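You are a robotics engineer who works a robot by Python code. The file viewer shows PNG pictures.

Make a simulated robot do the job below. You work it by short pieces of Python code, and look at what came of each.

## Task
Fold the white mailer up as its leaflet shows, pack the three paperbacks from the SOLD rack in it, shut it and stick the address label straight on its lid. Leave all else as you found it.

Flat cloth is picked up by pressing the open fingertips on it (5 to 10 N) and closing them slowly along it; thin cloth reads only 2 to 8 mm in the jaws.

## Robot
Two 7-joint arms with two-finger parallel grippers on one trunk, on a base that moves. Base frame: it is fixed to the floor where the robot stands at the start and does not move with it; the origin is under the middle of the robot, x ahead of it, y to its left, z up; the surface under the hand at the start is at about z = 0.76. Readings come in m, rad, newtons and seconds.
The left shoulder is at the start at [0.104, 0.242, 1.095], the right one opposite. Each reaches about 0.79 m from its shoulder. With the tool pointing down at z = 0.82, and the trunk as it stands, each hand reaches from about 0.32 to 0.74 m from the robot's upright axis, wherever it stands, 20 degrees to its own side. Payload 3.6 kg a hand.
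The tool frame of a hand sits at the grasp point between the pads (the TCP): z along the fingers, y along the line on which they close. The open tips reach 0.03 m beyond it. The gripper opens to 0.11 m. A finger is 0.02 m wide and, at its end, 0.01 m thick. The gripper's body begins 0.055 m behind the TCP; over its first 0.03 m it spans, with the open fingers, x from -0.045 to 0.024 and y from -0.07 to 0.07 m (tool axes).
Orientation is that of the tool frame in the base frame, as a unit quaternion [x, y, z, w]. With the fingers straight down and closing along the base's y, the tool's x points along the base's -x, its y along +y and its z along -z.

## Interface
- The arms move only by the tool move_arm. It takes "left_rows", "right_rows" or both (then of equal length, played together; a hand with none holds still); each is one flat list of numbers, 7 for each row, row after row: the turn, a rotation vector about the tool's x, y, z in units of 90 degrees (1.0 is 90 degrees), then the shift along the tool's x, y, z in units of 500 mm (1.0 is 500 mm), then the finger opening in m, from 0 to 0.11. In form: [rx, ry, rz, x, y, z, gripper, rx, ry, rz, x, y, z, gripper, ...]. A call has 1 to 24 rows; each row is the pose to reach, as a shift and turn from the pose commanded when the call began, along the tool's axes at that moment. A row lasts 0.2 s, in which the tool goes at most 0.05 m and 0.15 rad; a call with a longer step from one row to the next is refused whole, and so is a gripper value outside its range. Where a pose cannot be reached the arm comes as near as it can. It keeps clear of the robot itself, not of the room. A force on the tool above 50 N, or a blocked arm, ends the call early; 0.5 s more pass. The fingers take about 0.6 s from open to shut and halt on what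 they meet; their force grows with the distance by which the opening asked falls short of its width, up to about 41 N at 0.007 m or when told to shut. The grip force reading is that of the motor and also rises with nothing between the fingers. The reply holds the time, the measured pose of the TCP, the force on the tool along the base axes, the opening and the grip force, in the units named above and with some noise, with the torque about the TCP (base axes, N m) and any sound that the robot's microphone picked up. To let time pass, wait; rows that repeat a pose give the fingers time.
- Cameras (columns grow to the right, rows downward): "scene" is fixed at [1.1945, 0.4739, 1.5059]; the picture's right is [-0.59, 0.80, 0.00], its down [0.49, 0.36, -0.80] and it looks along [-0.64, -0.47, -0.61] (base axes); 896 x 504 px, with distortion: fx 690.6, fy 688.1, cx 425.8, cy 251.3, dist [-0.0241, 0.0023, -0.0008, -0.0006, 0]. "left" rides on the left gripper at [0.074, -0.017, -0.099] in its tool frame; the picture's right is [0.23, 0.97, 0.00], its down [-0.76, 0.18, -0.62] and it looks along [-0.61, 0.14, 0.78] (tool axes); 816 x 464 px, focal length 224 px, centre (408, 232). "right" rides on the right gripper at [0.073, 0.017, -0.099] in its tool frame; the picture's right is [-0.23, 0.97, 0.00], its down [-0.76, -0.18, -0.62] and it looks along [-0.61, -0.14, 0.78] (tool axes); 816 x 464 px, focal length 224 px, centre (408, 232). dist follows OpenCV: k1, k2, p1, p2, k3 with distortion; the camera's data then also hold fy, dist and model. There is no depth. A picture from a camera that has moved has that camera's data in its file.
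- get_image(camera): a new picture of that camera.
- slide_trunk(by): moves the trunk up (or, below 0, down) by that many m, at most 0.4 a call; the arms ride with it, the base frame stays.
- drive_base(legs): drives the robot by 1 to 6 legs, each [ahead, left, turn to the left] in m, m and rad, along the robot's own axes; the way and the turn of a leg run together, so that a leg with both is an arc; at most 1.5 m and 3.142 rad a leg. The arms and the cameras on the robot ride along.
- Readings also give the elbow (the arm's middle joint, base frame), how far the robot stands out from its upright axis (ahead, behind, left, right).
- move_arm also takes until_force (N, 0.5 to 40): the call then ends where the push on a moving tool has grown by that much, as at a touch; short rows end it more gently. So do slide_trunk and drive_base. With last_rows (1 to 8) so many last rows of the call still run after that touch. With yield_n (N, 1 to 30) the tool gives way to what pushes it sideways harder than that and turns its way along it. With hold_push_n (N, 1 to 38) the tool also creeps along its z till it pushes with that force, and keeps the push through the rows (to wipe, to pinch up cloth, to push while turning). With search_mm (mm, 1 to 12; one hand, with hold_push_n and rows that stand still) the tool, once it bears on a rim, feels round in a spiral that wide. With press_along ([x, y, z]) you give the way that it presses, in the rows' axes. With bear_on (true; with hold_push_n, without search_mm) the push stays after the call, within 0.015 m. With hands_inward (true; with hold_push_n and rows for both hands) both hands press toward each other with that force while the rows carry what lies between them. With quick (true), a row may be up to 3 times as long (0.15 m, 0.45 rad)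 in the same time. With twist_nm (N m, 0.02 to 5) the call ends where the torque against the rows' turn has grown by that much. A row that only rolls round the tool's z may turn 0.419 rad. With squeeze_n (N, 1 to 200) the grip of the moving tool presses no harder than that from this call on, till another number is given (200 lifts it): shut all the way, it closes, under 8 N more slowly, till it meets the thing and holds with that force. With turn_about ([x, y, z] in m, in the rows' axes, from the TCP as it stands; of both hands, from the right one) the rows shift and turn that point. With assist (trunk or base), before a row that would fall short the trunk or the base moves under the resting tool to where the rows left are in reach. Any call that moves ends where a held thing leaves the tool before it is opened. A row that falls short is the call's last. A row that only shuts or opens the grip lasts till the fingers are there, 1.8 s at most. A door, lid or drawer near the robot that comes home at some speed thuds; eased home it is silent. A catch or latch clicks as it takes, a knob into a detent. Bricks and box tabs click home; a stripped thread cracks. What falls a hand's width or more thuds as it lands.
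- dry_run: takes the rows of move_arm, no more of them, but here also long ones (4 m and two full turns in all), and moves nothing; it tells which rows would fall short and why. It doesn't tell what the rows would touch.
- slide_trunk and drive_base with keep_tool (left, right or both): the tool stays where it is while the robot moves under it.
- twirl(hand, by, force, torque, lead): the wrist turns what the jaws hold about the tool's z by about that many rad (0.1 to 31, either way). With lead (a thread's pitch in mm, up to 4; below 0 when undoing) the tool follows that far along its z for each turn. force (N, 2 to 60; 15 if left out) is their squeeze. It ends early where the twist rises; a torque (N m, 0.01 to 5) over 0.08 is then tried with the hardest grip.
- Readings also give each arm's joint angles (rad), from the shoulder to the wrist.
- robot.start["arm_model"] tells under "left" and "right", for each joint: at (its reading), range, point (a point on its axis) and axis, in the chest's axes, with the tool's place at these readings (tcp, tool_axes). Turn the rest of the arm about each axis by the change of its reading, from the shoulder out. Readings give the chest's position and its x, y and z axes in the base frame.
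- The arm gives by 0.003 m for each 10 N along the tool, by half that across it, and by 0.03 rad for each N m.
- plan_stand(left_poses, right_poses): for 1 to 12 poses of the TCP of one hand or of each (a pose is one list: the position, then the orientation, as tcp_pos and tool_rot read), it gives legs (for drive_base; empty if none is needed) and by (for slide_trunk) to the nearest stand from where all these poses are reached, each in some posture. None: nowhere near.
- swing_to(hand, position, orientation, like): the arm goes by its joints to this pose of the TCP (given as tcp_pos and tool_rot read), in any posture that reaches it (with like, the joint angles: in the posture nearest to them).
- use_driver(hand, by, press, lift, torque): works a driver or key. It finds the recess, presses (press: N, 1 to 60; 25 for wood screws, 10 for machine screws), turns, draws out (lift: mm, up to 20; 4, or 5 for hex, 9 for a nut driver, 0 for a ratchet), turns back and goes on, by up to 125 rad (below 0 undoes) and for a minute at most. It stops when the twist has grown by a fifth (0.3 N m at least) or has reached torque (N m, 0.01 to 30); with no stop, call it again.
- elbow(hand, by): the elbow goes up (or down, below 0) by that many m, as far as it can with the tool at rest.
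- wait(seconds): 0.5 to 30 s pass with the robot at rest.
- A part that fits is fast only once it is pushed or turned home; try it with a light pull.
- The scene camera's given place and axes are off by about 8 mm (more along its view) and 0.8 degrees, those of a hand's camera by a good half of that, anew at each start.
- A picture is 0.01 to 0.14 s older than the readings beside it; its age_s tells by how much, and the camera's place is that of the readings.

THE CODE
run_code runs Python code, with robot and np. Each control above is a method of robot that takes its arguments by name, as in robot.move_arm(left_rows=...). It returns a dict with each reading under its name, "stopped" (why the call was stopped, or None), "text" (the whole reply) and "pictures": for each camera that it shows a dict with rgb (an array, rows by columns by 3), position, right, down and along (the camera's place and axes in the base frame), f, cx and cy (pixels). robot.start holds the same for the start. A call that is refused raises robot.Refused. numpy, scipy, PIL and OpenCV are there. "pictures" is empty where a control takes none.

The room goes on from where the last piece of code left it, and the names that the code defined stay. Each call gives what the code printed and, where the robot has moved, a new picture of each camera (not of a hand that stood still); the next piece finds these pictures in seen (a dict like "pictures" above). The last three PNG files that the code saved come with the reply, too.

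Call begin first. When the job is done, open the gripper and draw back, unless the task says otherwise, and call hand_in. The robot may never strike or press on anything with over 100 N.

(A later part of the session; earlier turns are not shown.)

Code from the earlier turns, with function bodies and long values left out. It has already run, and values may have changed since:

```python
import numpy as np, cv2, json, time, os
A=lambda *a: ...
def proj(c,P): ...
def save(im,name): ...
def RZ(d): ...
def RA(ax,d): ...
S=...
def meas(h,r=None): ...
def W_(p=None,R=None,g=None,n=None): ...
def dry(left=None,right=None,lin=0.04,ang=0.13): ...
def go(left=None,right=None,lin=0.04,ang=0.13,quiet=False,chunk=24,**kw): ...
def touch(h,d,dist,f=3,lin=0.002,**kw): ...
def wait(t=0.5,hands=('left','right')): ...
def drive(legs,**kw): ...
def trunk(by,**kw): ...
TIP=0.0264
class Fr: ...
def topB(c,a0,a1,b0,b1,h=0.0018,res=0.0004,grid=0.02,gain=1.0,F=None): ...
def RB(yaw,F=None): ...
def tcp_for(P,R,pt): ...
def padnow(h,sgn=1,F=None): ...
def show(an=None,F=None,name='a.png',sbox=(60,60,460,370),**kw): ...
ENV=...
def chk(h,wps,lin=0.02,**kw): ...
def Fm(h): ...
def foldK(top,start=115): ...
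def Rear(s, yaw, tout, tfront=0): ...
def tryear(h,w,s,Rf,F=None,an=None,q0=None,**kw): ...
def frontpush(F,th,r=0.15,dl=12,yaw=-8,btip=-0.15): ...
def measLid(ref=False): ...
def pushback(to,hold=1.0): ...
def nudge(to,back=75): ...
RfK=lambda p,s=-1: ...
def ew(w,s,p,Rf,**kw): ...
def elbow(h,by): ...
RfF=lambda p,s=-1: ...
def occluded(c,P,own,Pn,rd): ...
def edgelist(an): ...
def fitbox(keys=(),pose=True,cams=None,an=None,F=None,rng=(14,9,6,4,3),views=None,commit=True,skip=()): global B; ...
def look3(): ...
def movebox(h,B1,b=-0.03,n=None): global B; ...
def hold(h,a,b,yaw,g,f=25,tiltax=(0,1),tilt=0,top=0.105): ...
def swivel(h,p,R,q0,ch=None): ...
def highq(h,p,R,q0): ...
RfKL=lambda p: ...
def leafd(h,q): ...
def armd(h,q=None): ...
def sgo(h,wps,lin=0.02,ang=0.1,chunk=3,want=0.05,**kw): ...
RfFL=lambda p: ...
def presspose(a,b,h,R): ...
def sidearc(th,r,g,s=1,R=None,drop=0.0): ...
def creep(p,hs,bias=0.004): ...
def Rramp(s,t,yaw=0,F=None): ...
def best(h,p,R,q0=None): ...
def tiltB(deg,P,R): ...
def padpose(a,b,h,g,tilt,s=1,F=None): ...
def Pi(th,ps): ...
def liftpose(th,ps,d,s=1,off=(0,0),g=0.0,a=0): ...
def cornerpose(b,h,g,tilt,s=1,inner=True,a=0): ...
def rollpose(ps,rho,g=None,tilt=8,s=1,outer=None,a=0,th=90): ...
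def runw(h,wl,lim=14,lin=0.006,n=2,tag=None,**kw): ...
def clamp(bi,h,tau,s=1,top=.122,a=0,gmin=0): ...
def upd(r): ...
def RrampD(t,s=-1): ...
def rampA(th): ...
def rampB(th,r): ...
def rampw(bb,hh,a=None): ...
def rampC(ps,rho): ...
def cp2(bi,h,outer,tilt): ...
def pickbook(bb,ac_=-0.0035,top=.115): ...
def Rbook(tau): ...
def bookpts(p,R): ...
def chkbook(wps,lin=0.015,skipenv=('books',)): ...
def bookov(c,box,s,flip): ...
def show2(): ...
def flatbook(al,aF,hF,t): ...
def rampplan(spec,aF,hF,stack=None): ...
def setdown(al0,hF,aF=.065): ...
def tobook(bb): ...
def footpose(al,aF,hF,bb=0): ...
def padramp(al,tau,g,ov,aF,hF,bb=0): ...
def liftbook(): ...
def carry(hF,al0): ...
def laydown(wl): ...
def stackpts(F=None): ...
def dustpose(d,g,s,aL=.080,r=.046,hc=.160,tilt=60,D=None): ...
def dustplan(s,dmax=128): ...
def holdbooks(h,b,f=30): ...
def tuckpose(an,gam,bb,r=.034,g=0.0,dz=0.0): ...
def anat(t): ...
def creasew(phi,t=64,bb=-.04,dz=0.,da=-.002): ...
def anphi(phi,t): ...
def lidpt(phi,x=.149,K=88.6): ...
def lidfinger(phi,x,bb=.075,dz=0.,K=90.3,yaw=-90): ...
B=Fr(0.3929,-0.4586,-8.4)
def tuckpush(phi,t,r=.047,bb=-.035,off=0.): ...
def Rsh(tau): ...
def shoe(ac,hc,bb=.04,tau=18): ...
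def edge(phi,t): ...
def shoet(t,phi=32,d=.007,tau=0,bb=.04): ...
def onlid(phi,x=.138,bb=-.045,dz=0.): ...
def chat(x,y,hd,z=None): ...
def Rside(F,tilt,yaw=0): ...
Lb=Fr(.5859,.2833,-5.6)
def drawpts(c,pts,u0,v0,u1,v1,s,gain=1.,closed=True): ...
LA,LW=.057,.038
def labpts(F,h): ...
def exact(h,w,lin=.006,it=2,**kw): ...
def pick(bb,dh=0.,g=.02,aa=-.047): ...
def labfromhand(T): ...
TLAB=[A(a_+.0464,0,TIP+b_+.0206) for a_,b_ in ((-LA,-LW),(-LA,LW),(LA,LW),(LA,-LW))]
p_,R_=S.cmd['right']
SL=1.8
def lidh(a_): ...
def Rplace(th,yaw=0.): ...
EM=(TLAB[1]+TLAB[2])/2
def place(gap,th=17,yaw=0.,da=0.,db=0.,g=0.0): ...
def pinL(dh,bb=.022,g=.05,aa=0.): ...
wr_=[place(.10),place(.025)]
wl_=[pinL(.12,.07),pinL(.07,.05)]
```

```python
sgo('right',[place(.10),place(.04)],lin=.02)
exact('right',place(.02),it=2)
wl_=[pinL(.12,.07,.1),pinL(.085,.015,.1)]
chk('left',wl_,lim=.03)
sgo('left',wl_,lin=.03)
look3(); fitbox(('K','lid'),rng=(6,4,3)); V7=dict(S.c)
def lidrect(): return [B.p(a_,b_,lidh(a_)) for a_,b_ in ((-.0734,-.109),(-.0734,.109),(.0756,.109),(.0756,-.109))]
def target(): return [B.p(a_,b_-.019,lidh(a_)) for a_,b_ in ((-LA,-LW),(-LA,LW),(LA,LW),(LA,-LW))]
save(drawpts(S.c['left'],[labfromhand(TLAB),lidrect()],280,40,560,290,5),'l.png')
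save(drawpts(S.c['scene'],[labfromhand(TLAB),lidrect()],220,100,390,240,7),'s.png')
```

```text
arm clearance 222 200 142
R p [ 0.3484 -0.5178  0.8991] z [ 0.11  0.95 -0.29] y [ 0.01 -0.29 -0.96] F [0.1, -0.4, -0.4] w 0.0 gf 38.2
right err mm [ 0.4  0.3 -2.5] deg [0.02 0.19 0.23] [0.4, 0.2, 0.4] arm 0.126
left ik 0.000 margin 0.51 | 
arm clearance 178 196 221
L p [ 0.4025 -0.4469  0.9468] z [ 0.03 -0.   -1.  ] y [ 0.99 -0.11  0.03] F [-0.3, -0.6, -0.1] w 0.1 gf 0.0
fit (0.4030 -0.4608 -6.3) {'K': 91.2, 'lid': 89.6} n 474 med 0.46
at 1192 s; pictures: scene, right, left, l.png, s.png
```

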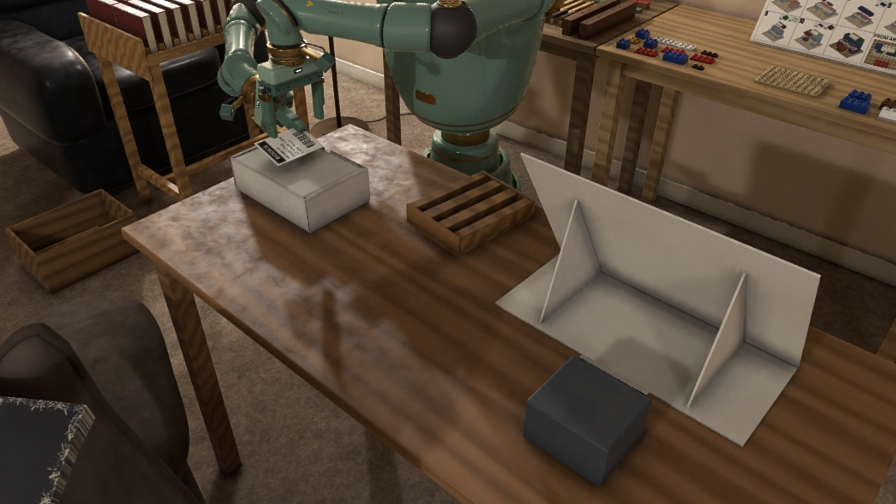

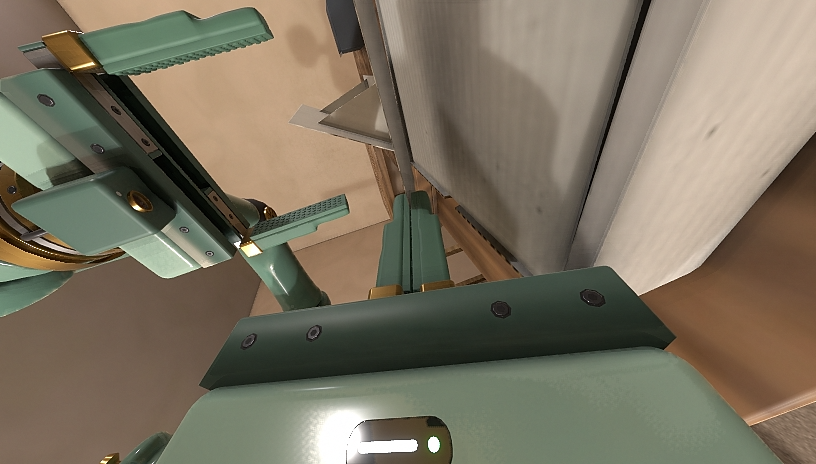

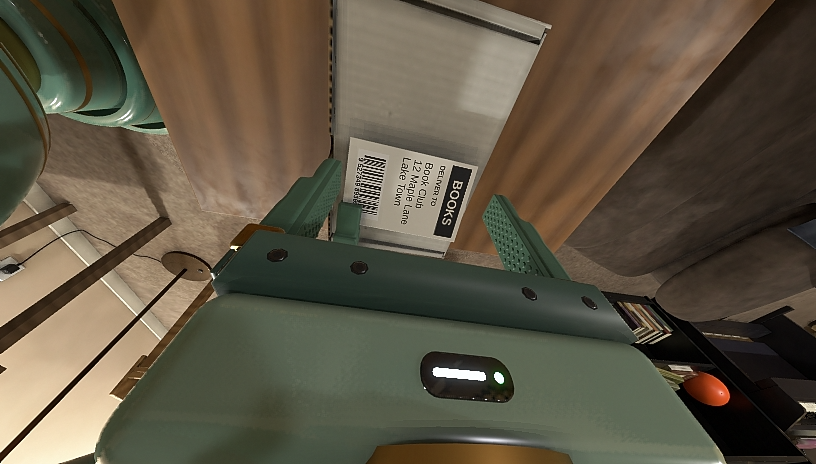

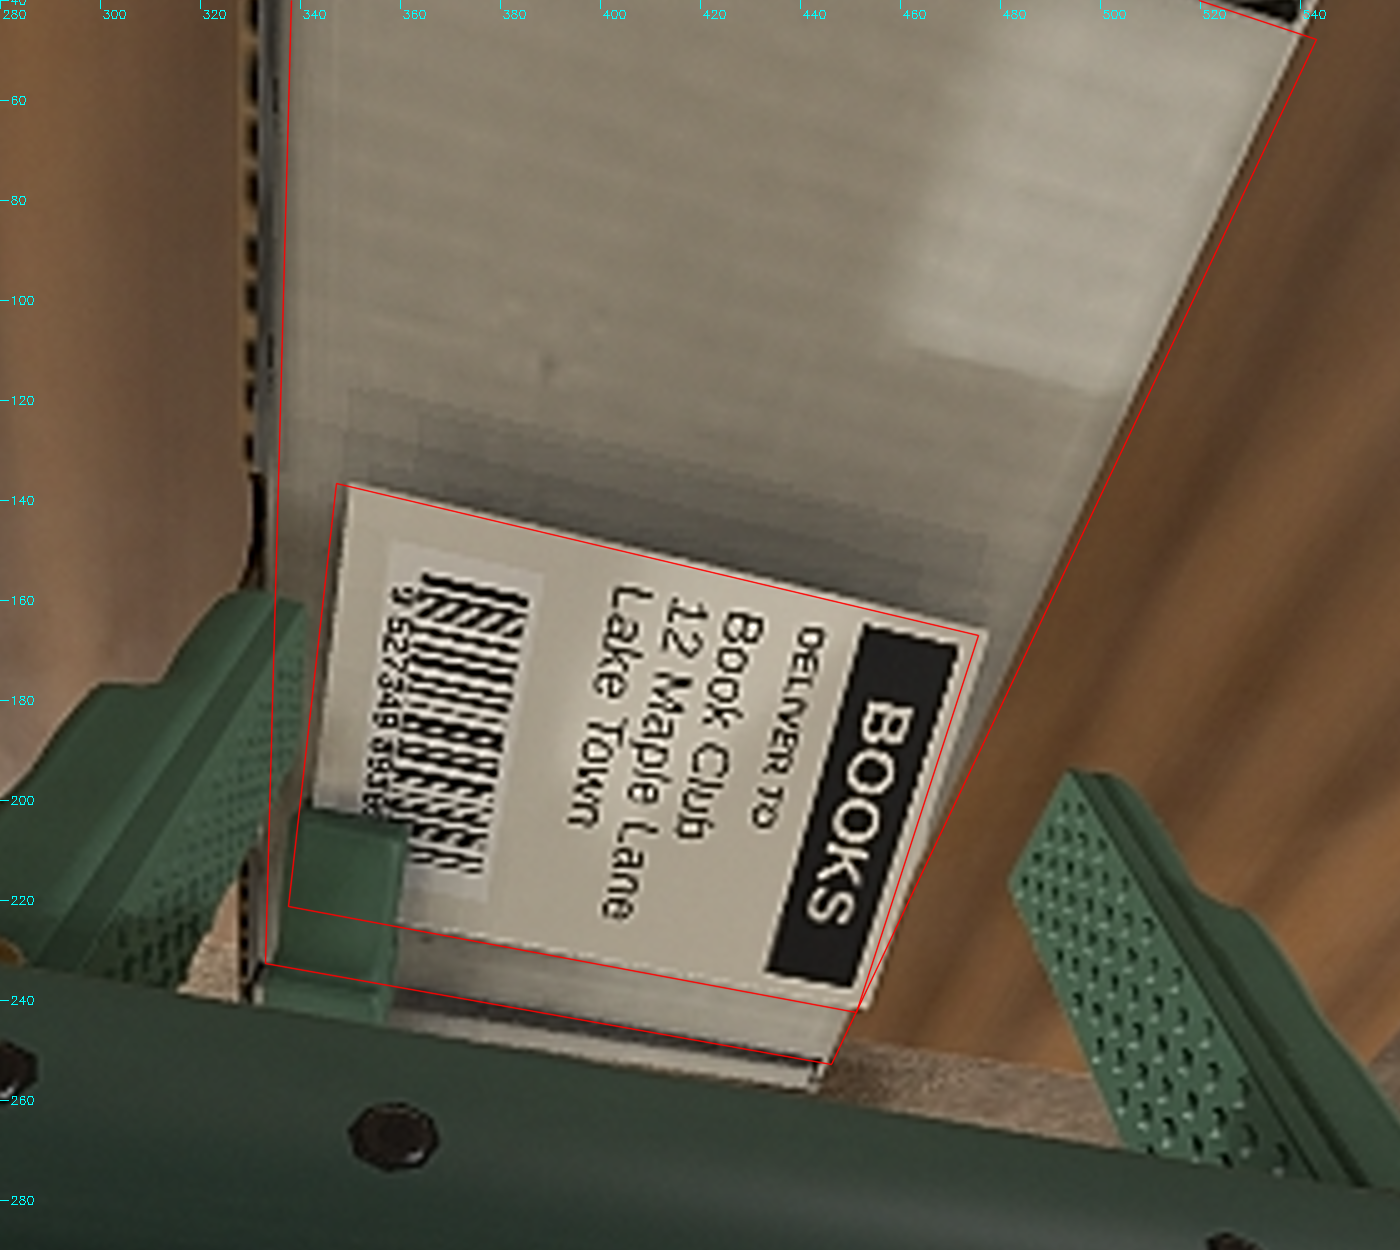

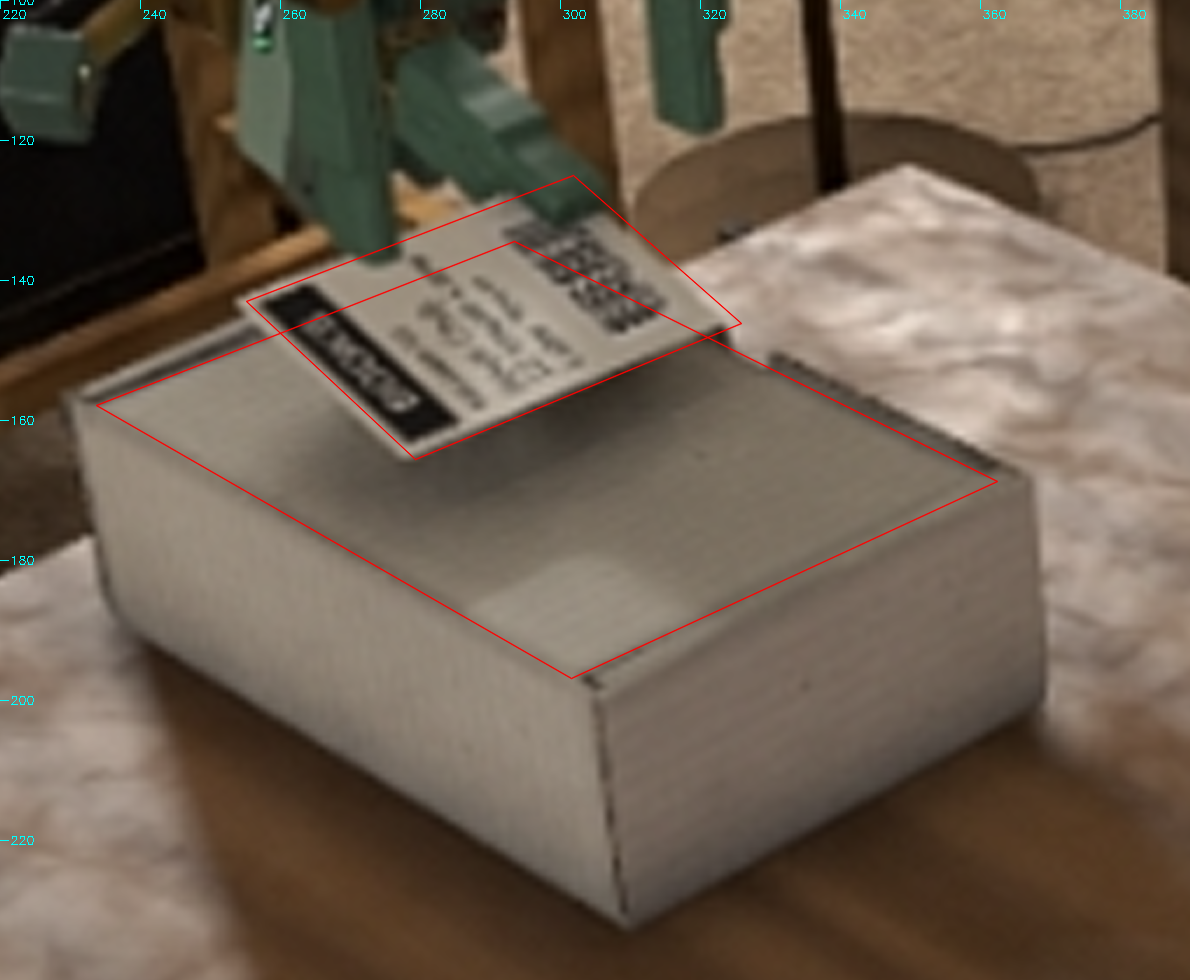

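```python
B=Fr(.4012,-.4599,-6.1)
def edgefit(c,P0,P1,n_in,rng=.006,n=40,sign=0):
    # find the strongest edge near the 3D segment P0-P1 along the in-plane direction n_in
    from scipy.ndimage import map_coordinates,gaussian_filter1d
    g=c['rgb'].astype(float).mean(2); ts=np.linspace(0,1,n); ds=np.arange(-rng,rng,.0001); out=[]
    for t in ts:
        pts=(P0*(1-t)+P1*t)[None]+ds[:,None]*n_in[None]; uv=proj(c,pts)
        v=gaussian_filter1d(map_coordinates(g,[uv[:,1],uv[:,0]],order=1),4,order=1)
        s=np.abs(v) if sign==0 else v*sign
        out.append(ds[np.argmax(s)])
    out=np.array(out); L=np.linalg.norm(P1-P0); m=np.abs(out-np.median(out))<.0015
    k=np.polyfit(ts[m]*L,out[m],1); return round(np.polyval(k,L/2)*1000,2),round(np.degrees(k[0]),2),int(m.sum())
cl=V7['left']; pm,Rm=meas('right'); Q=labfromhand(TLAB)
mix=lambda a_,b_,t:a_*(1-t)+b_*t
print('label left ',edgefit(cl,mix(Q[1],Q[2],.05),mix(Q[1],Q[2],.95),Rm[:,2],.003,sign=-1))
print('label right',edgefit(cl,mix(Q[0],Q[3],.25),mix(Q[0],Q[3],.9),Rm[:,2],.003,sign=1))
print('label near ',edgefit(cl,mix(Q[0],Q[1],.35),mix(Q[0],Q[1],.95),Rm[:,0],.004,sign=1))
print('label far  ',edgefit(cl,mix(Q[3],Q[2],.2),mix(Q[3],Q[2],.95),Rm[:,0]+0,.004,sign=-1))
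print('lid back',edgefit(cl,B.p(.0756,0,.0753),B.p(.0756,.1,.0753),B.v(1,0),.005,sign=-1))
print('front wall',edgefit(cl,B.p(-.078,.02,.074),B.p(-.078,.10,.074),B.v(1,0),.005,sign=1))
print('lid left',edgefit(cl,B.p(-.01,.109,lidh(-.01)),B.p(.07,.109,lidh(.07)),B.v(0,1),.003,sign=-1))
print('lid right',edgefit(cl,B.p(-.03,-.109,lidh(-.03)),B.p(.07,-.109,lidh(.07)),B.v(0,1),.005,sign=1))
print([B.inv(q).round(4) for q in Q])
save(topB(cl,-.1,.1,-.13,.13,.073,.00025,.02,F=B),'t.png')
```

```text
label left  (np.float64(0.66), np.float64(0.27), 40)
label right (np.float64(0.34), np.float64(0.04), 40)
label near  (np.float64(2.63), np.float64(-0.13), 40)
label far   (np.float64(2.78), np.float64(-0.41), 40)
lid back (np.float64(0.38), np.float64(-0.23), 40)
front wall (np.float64(3.52), np.float64(-0.01), 26)
lid left (np.float64(-0.56), np.float64(0.2), 40)
lid right (np.float64(-0.46), np.float64(-0.01), 40)
[array([-0.0579, -0.0541,  0.116 ]), array([-0.057 ,  0.0186,  0.0938]), array([0.0569, 0.0184, 0.0978]), array([ 0.056 , -0.0542,  0.12  ])]
at 1192 s; pictures: t.png
```

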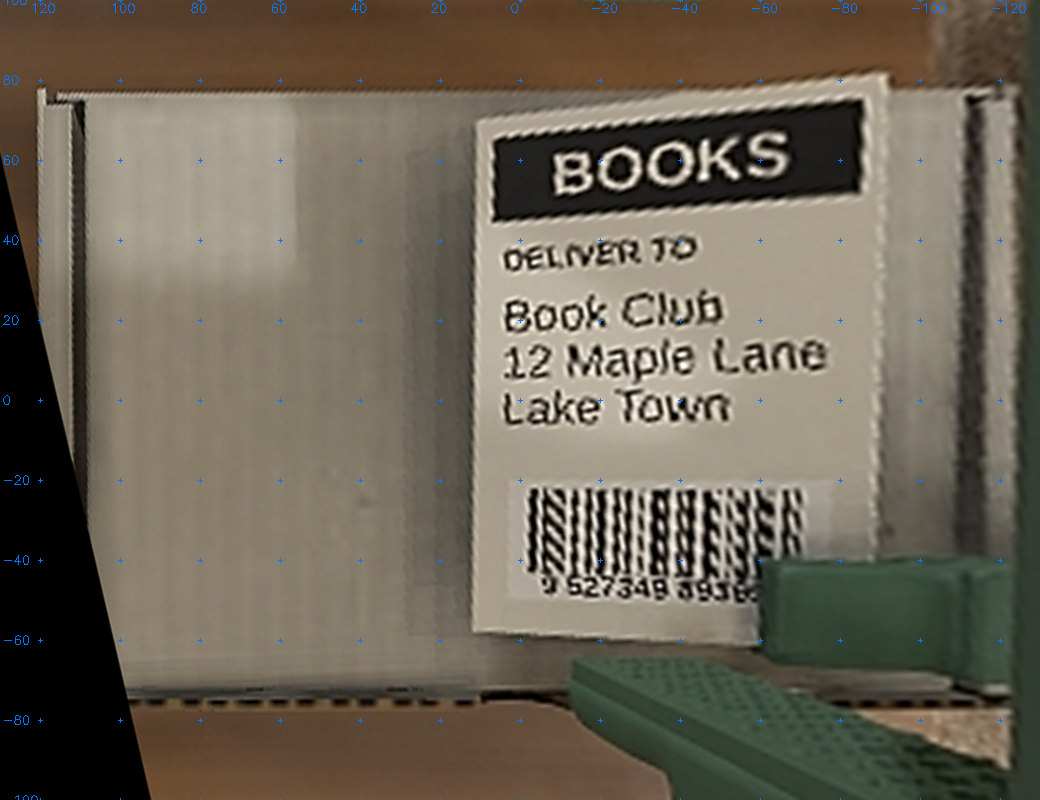

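```python
TLAB=[q+A(.0027,0,.0005) for q in TLAB]; EM=(TLAB[1]+TLAB[2])/2
exact('right',place(.008,da=.001,db=-.0005),it=2,lin=.004)
Q=labfromhand(TLAB); print([B.inv(q).round(4) for q in Q],lidh(-.057),lidh(.057))
def nudge(h,dp,dR=None,lin=.002,n=2,**kw):
    p,R=S.cmd[h]; go(**{h:[W_(p+dp,R if dR is None else dR@R,S.g[h]),W_(n=n)]},lin=lin,quiet=True,**kw)
for k in range(3):
    Q=labfromhand(TLAB); e=B.inv((Q[1]+Q[2])/2); gap=e[2]-lidh(0)
    if gap<.001: break
    nudge('right',B.v(.001-e[0],.0185-e[1])*.7+A(0,0,-min(gap-.0005,.004)))
    Q=labfromhand(TLAB); print([B.inv(q).round(4) for q in Q[1:3]],Fm('right'),S.r['right_ft_torque'])
look3()
save(drawpts(S.c['left'],[labfromhand(TLAB),target()],280,80,520,280,5),'l.png')
save(drawpts(S.c['right'],[],320,0,620,280,4,1.3),'r.png')
```

```text
right err mm [-1.1 -0.9  0.6] deg [0.02 0.19 0.08] [-0.1, -0.1, -0.4] arm 0.114
[array([-0.0556, -0.0531,  0.1007]), array([-0.0548,  0.0195,  0.0785]), array([0.0592, 0.0194, 0.0825]), array([ 0.0583, -0.0533,  0.1047])] 0.07113287712265165 0.07471547145159367
[array([-0.0569,  0.018 ,  0.076 ]), array([0.057 , 0.0178, 0.08  ])] [ 0.2 -0.  -0.1] [-0.03, 0.01, 0.01]
[array([-0.0551,  0.0184,  0.0714]), array([0.0589, 0.0182, 0.0754])] [ 0.5 -0.4  0. ] [0.02, 0.0, 0.02]
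at 1197 s; pictures: scene, right, l.png, r.png
```

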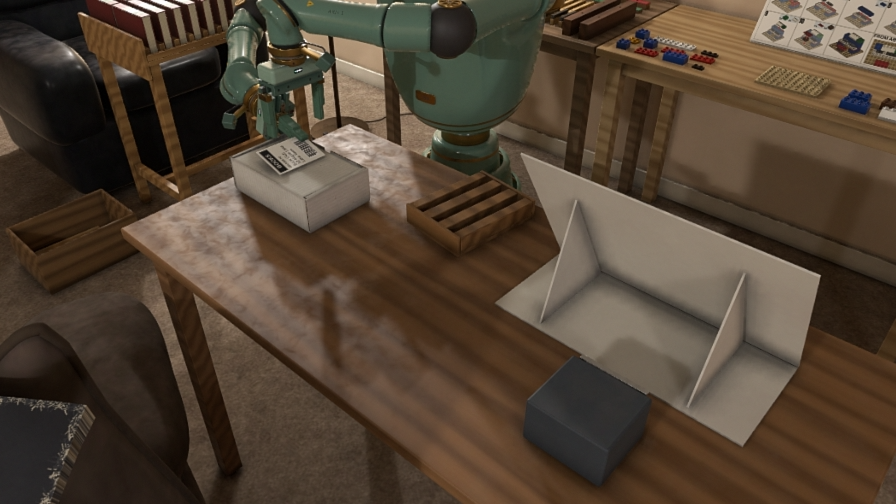

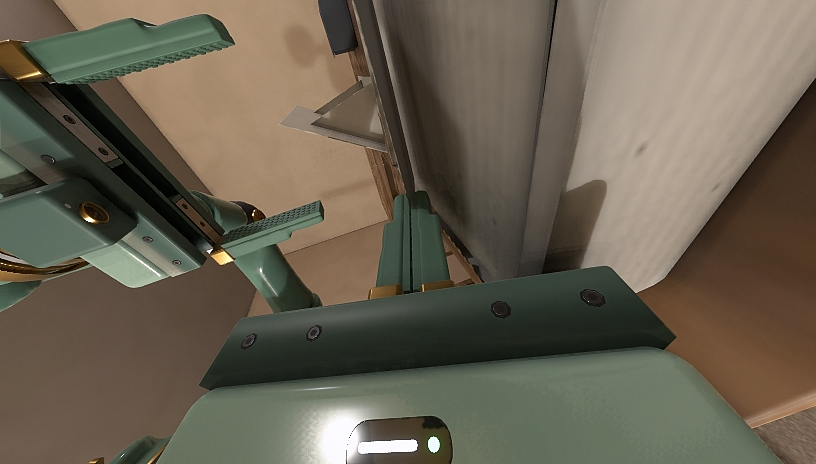

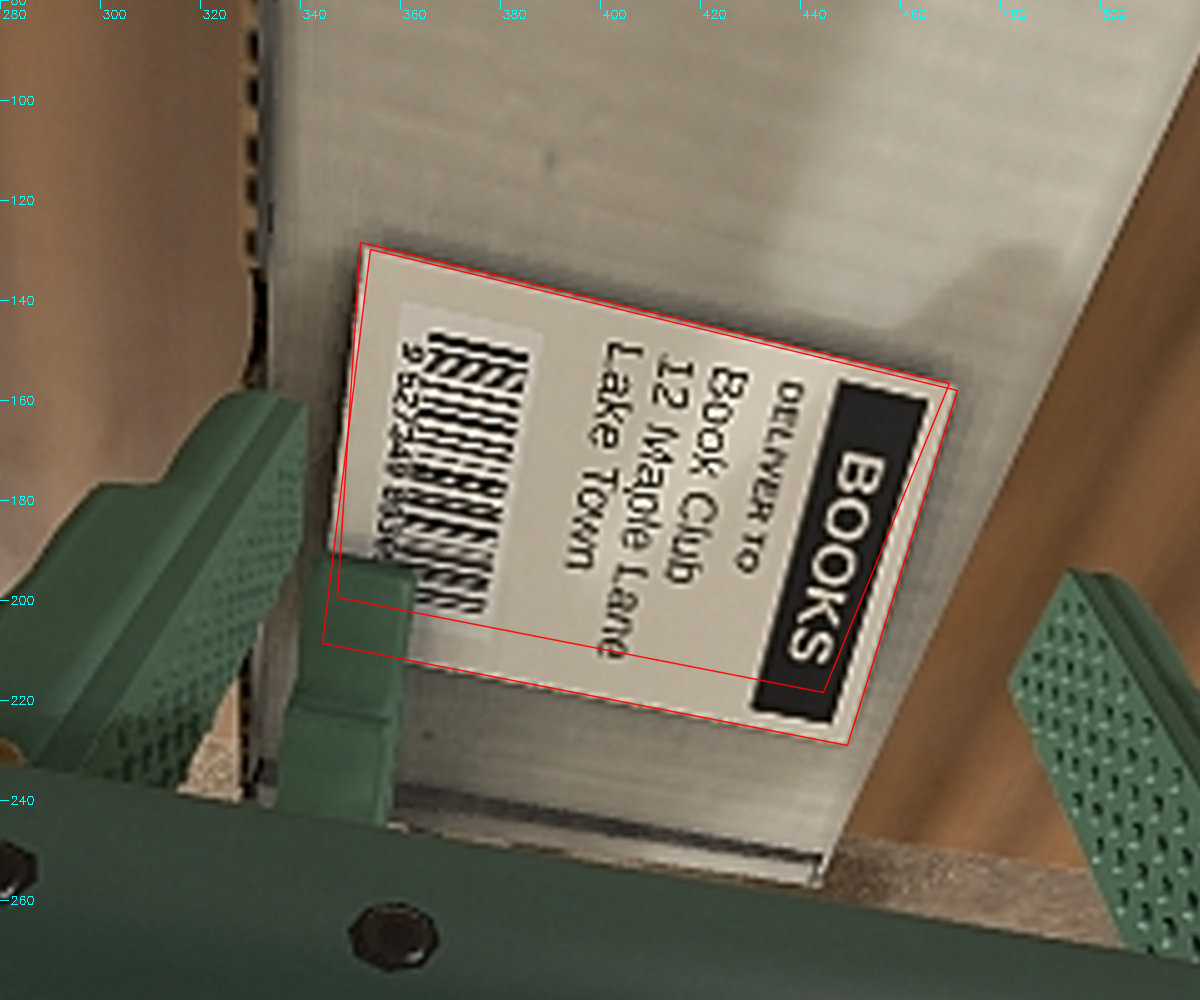

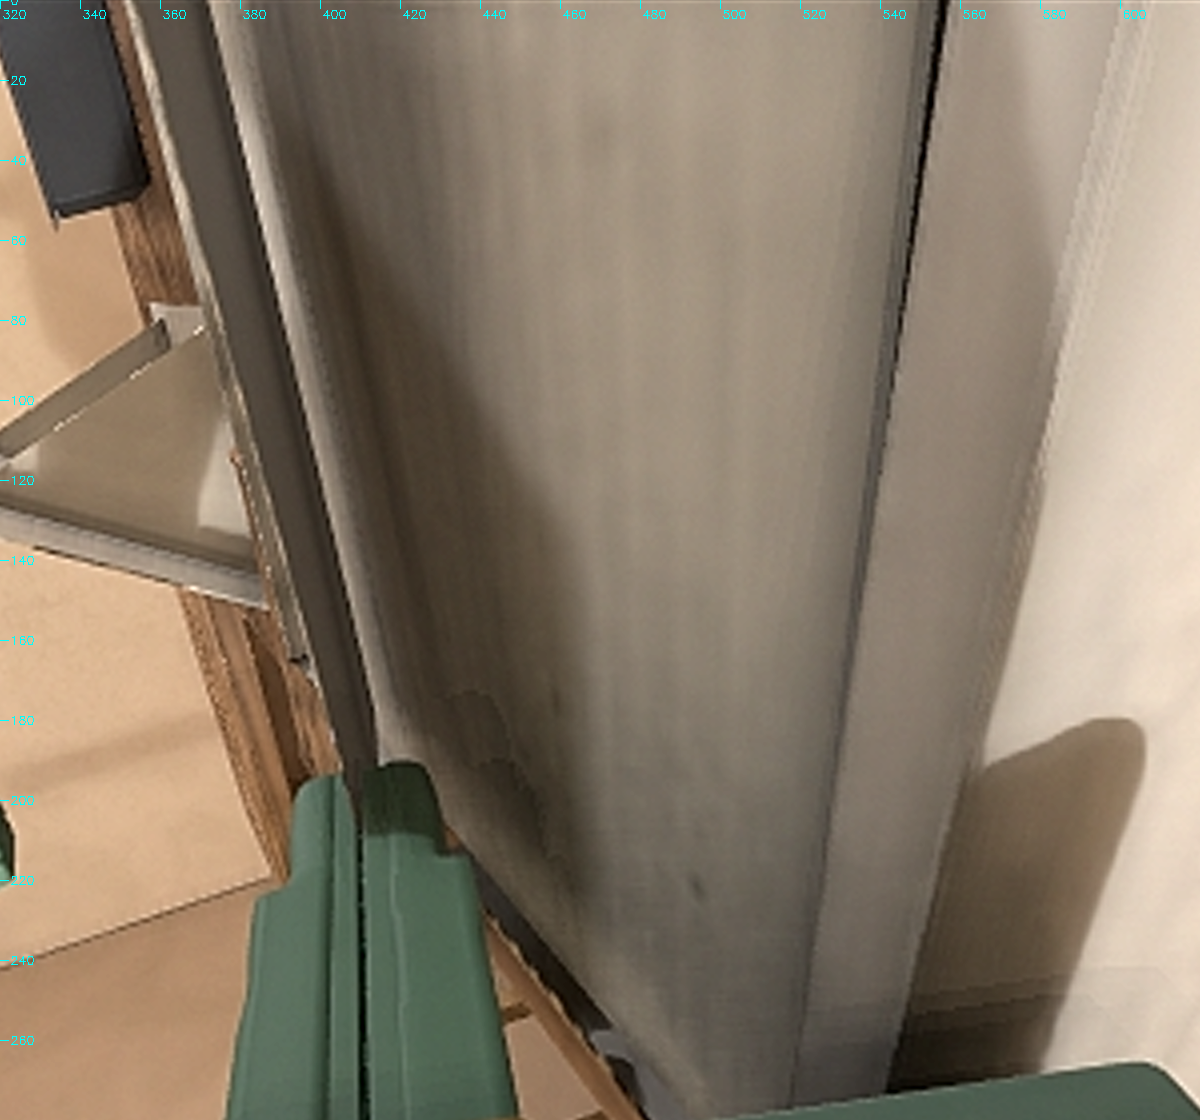

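```python
for k in range(4):
    nudge('right',A(0,0,-.001),n=4)
    Q=labfromhand(TLAB); tq=np.array(S.r['right_ft_torque'])@B.R
    print([B.inv(q).round(4) for q in Q[1:3]],Fm('right'),tq.round(3))
    if tq[0]>.06 or Fm('right')[2]>1.0: break
look3()
save(drawpts(S.c['left'],[],280,80,520,280,5),'l.png')
save(drawpts(S.c['right'],[],320,0,520,240,4,1.3),'r.png')
```

```text
[array([-0.0553,  0.0192,  0.0707]), array([0.0586, 0.019 , 0.0747])] [-0.1 -0.2 -0. ] [ 0.001 -0.01  -0.02 ]
[array([-0.0551,  0.0182,  0.0696]), array([0.0588, 0.018 , 0.0736])] [0.2 0.2 0.1] [ 0.001 -0.01   0.04 ]
[array([-0.0562,  0.0192,  0.0685]), array([0.0577, 0.019 , 0.0725])] [ 0.2  0.2 -0.6] [ 0.011 -0.009  0.01 ]
[array([-0.0564,  0.0181,  0.0675]), array([0.0575, 0.0179, 0.0708])] [-0.  -0.3  1.1] [ 0.139 -0.076 -0.05 ]
at 1201 s; pictures: scene, right, l.png, r.png
```

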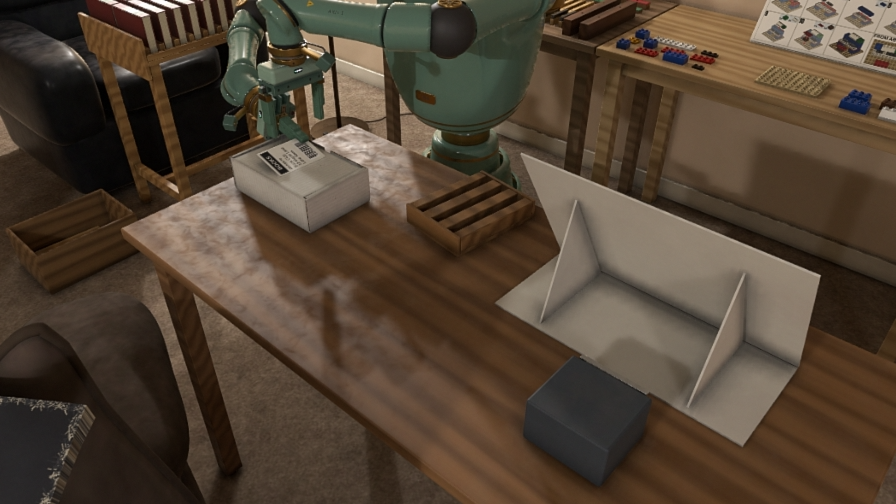

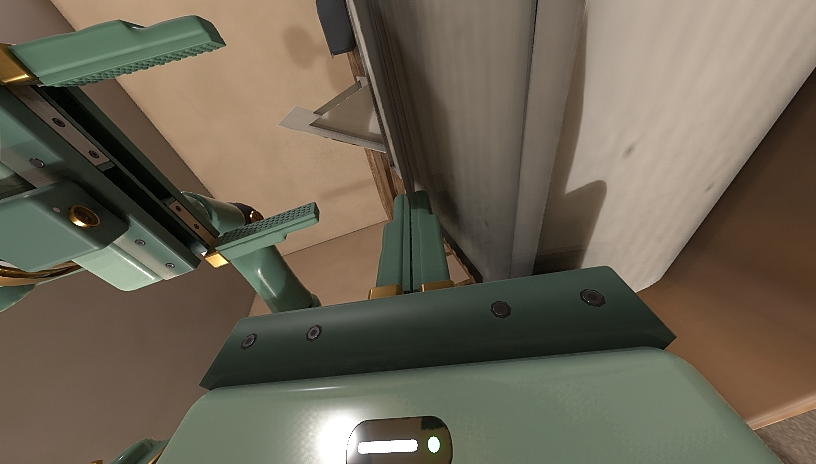

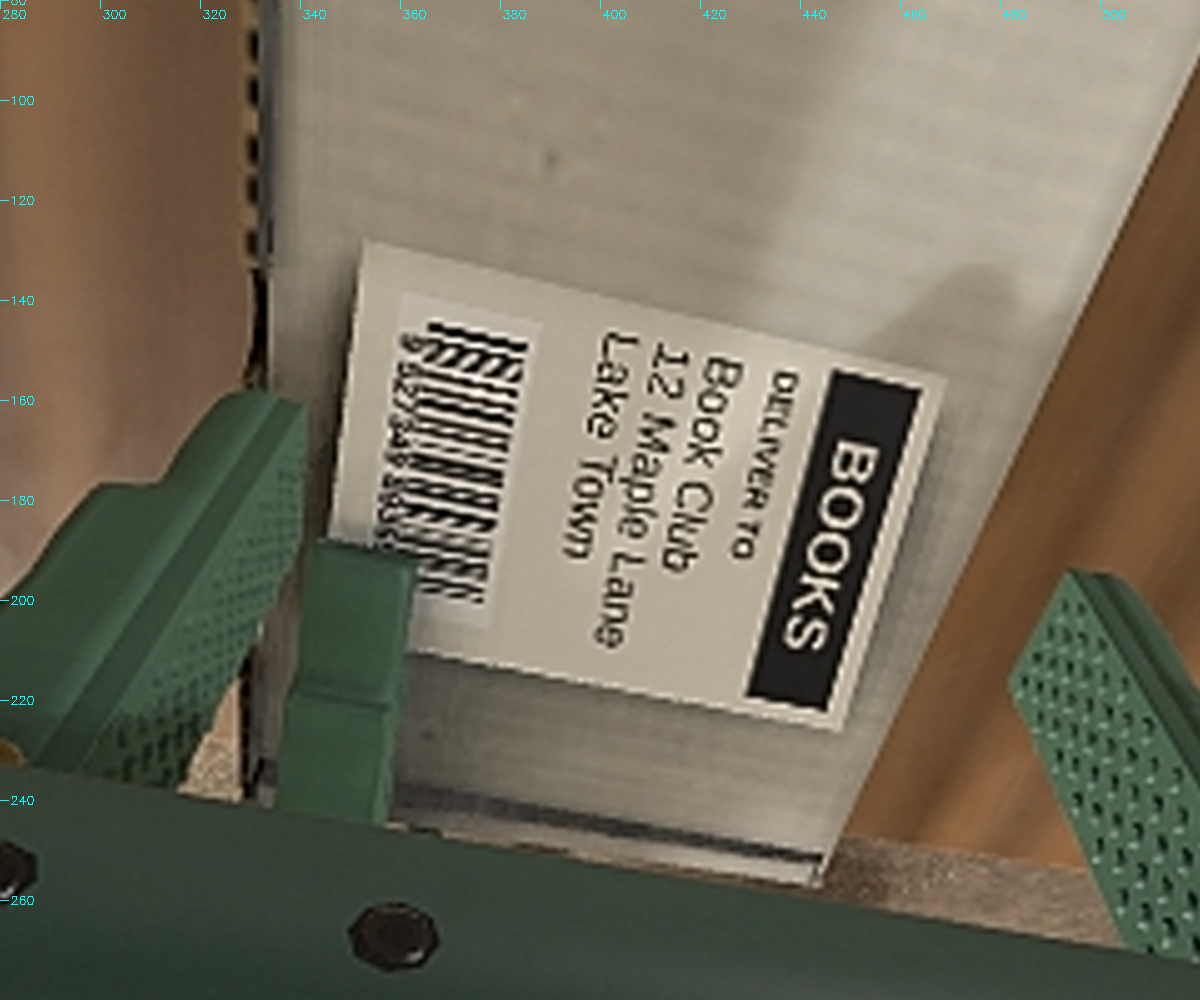

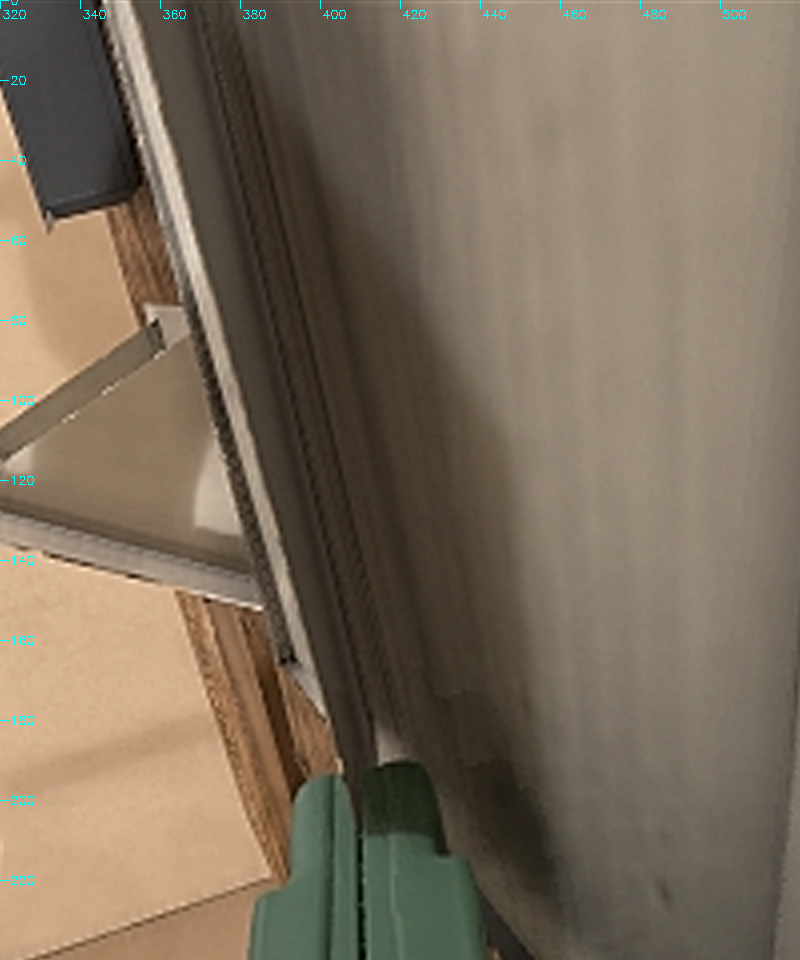

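```python
wl_=[pinL(.04,.021,.055),pinL(.010,.021,.055)]
chk('left',wl_+[pinL(0,.021,.055)],lim=.02,skip=('lid',))
go(left=wl_[:1],lin=.02,quiet=True)
exact('left',wl_[1],it=2,lin=.008)
print(padnow('left',-1),padnow('left',1))
touch('left',A(0,0,-1),.016,f=2.5,lin=.0015)
wait(.6)
print(padnow('left',-1),padnow('left',1),Fm('left'),Fm('right'),S.r['left_ft_torque'])
look3()
save(drawpts(S.c['left'],[],260,100,580,300,4),'l.png')
```

```text
left ik 0.000 margin 0.58 | 
left err mm [ 0.2  0.4 -0.2] deg [0.07 0.14 0.06] [0.1, -0.4, 0.0] arm 0.199
[-0.0277  0.0206  0.0822] [0.0275 0.0206 0.0841]
L p [ 0.4015 -0.4399  0.8661] z [ 0.03 -0.   -1.  ] y [ 0.99 -0.11  0.03] F [-0.7, 0.5, 1.5] w 0.0552 gf 0.1
    stopped in row 7 (left hand): the force on the tool changed by as much as was asked; the commanded pose now lies on the row's line, as far along as the tool got
L p [ 0.4016 -0.4399  0.8661] z [ 0.03 -0.   -1.  ] y [ 0.99 -0.11  0.03] F [0.6, 1.0, 1.3] w 0.0552 gf 0.2
R p [ 0.3453 -0.518   0.8569] z [ 0.11  0.95 -0.29] y [-0.   -0.29 -0.96] F [-1.0, 0.6, 1.3] w 0.0 gf 38.0
[-0.0284  0.0199  0.0742] [0.0268 0.0199 0.0761] [-0.5  0.8  1.4] [-0.5 -0.2  1.2] [-0.01, 0.04, 0.0]
at 1207 s; pictures: scene, left, l.png
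```

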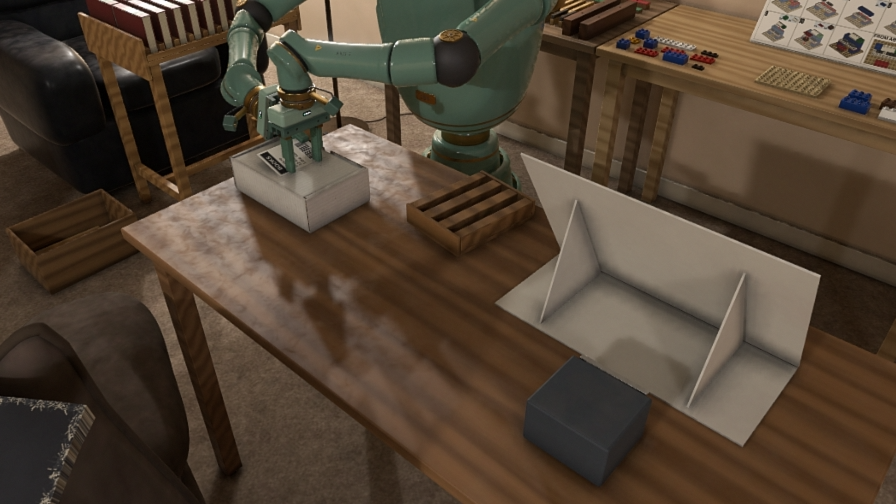

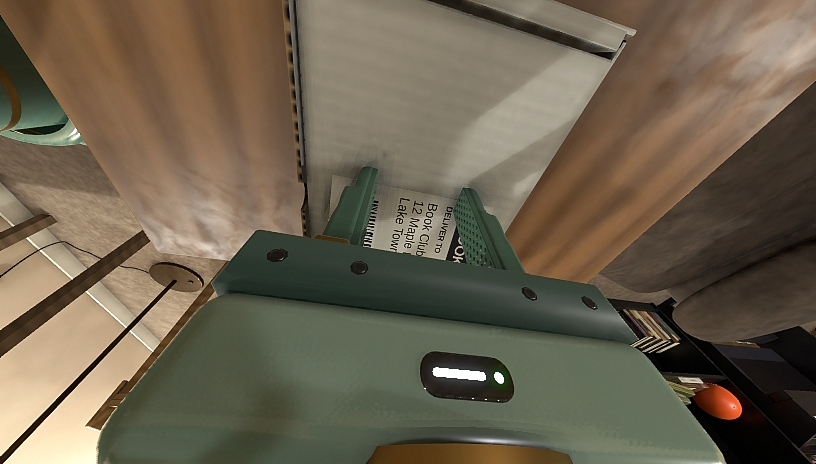

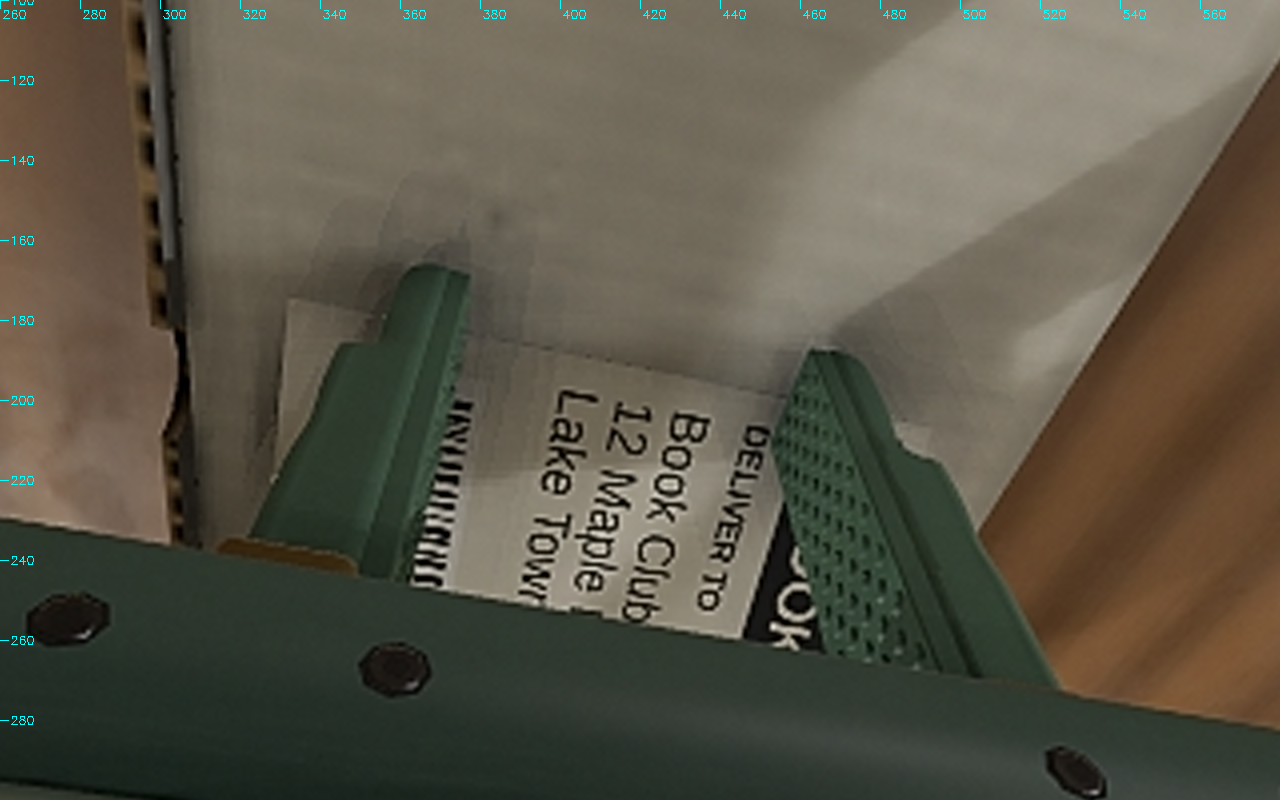

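```python
nudge('left',A(0,0,-.001),n=3); print(Fm('left'),Fm('right'))
if Fm('left')[2]<3: nudge('left',A(0,0,-.0007),n=3); print(Fm('left'),Fm('right'))
p_,R_=S.cmd['right']
go(right=[W_(p_+A(0,0,.0015),R_,.006),W_(n=3)],quiet=True); print(Fm('left'),Fm('right'),S.r['right_grip_width'],S.bad)
look3(); V8=dict(S.c)
save(drawpts(S.c['left'],[],260,100,580,300,4),'l.png')
save(drawpts(S.c['right'],[],320,0,520,280,4,1.3),'r.png')
```

```text
[-0.6  0.4  1.6] [-0.6  0.2  1.4]
[ 0.5 -0.1  3.2] [-0.3  0.1  0.8]
[-0.6  0.5  2.4] [ 0.2 -0.2 -0.3] 0.0061 False
at 1210 s; pictures: scene, right, l.png, r.png
```

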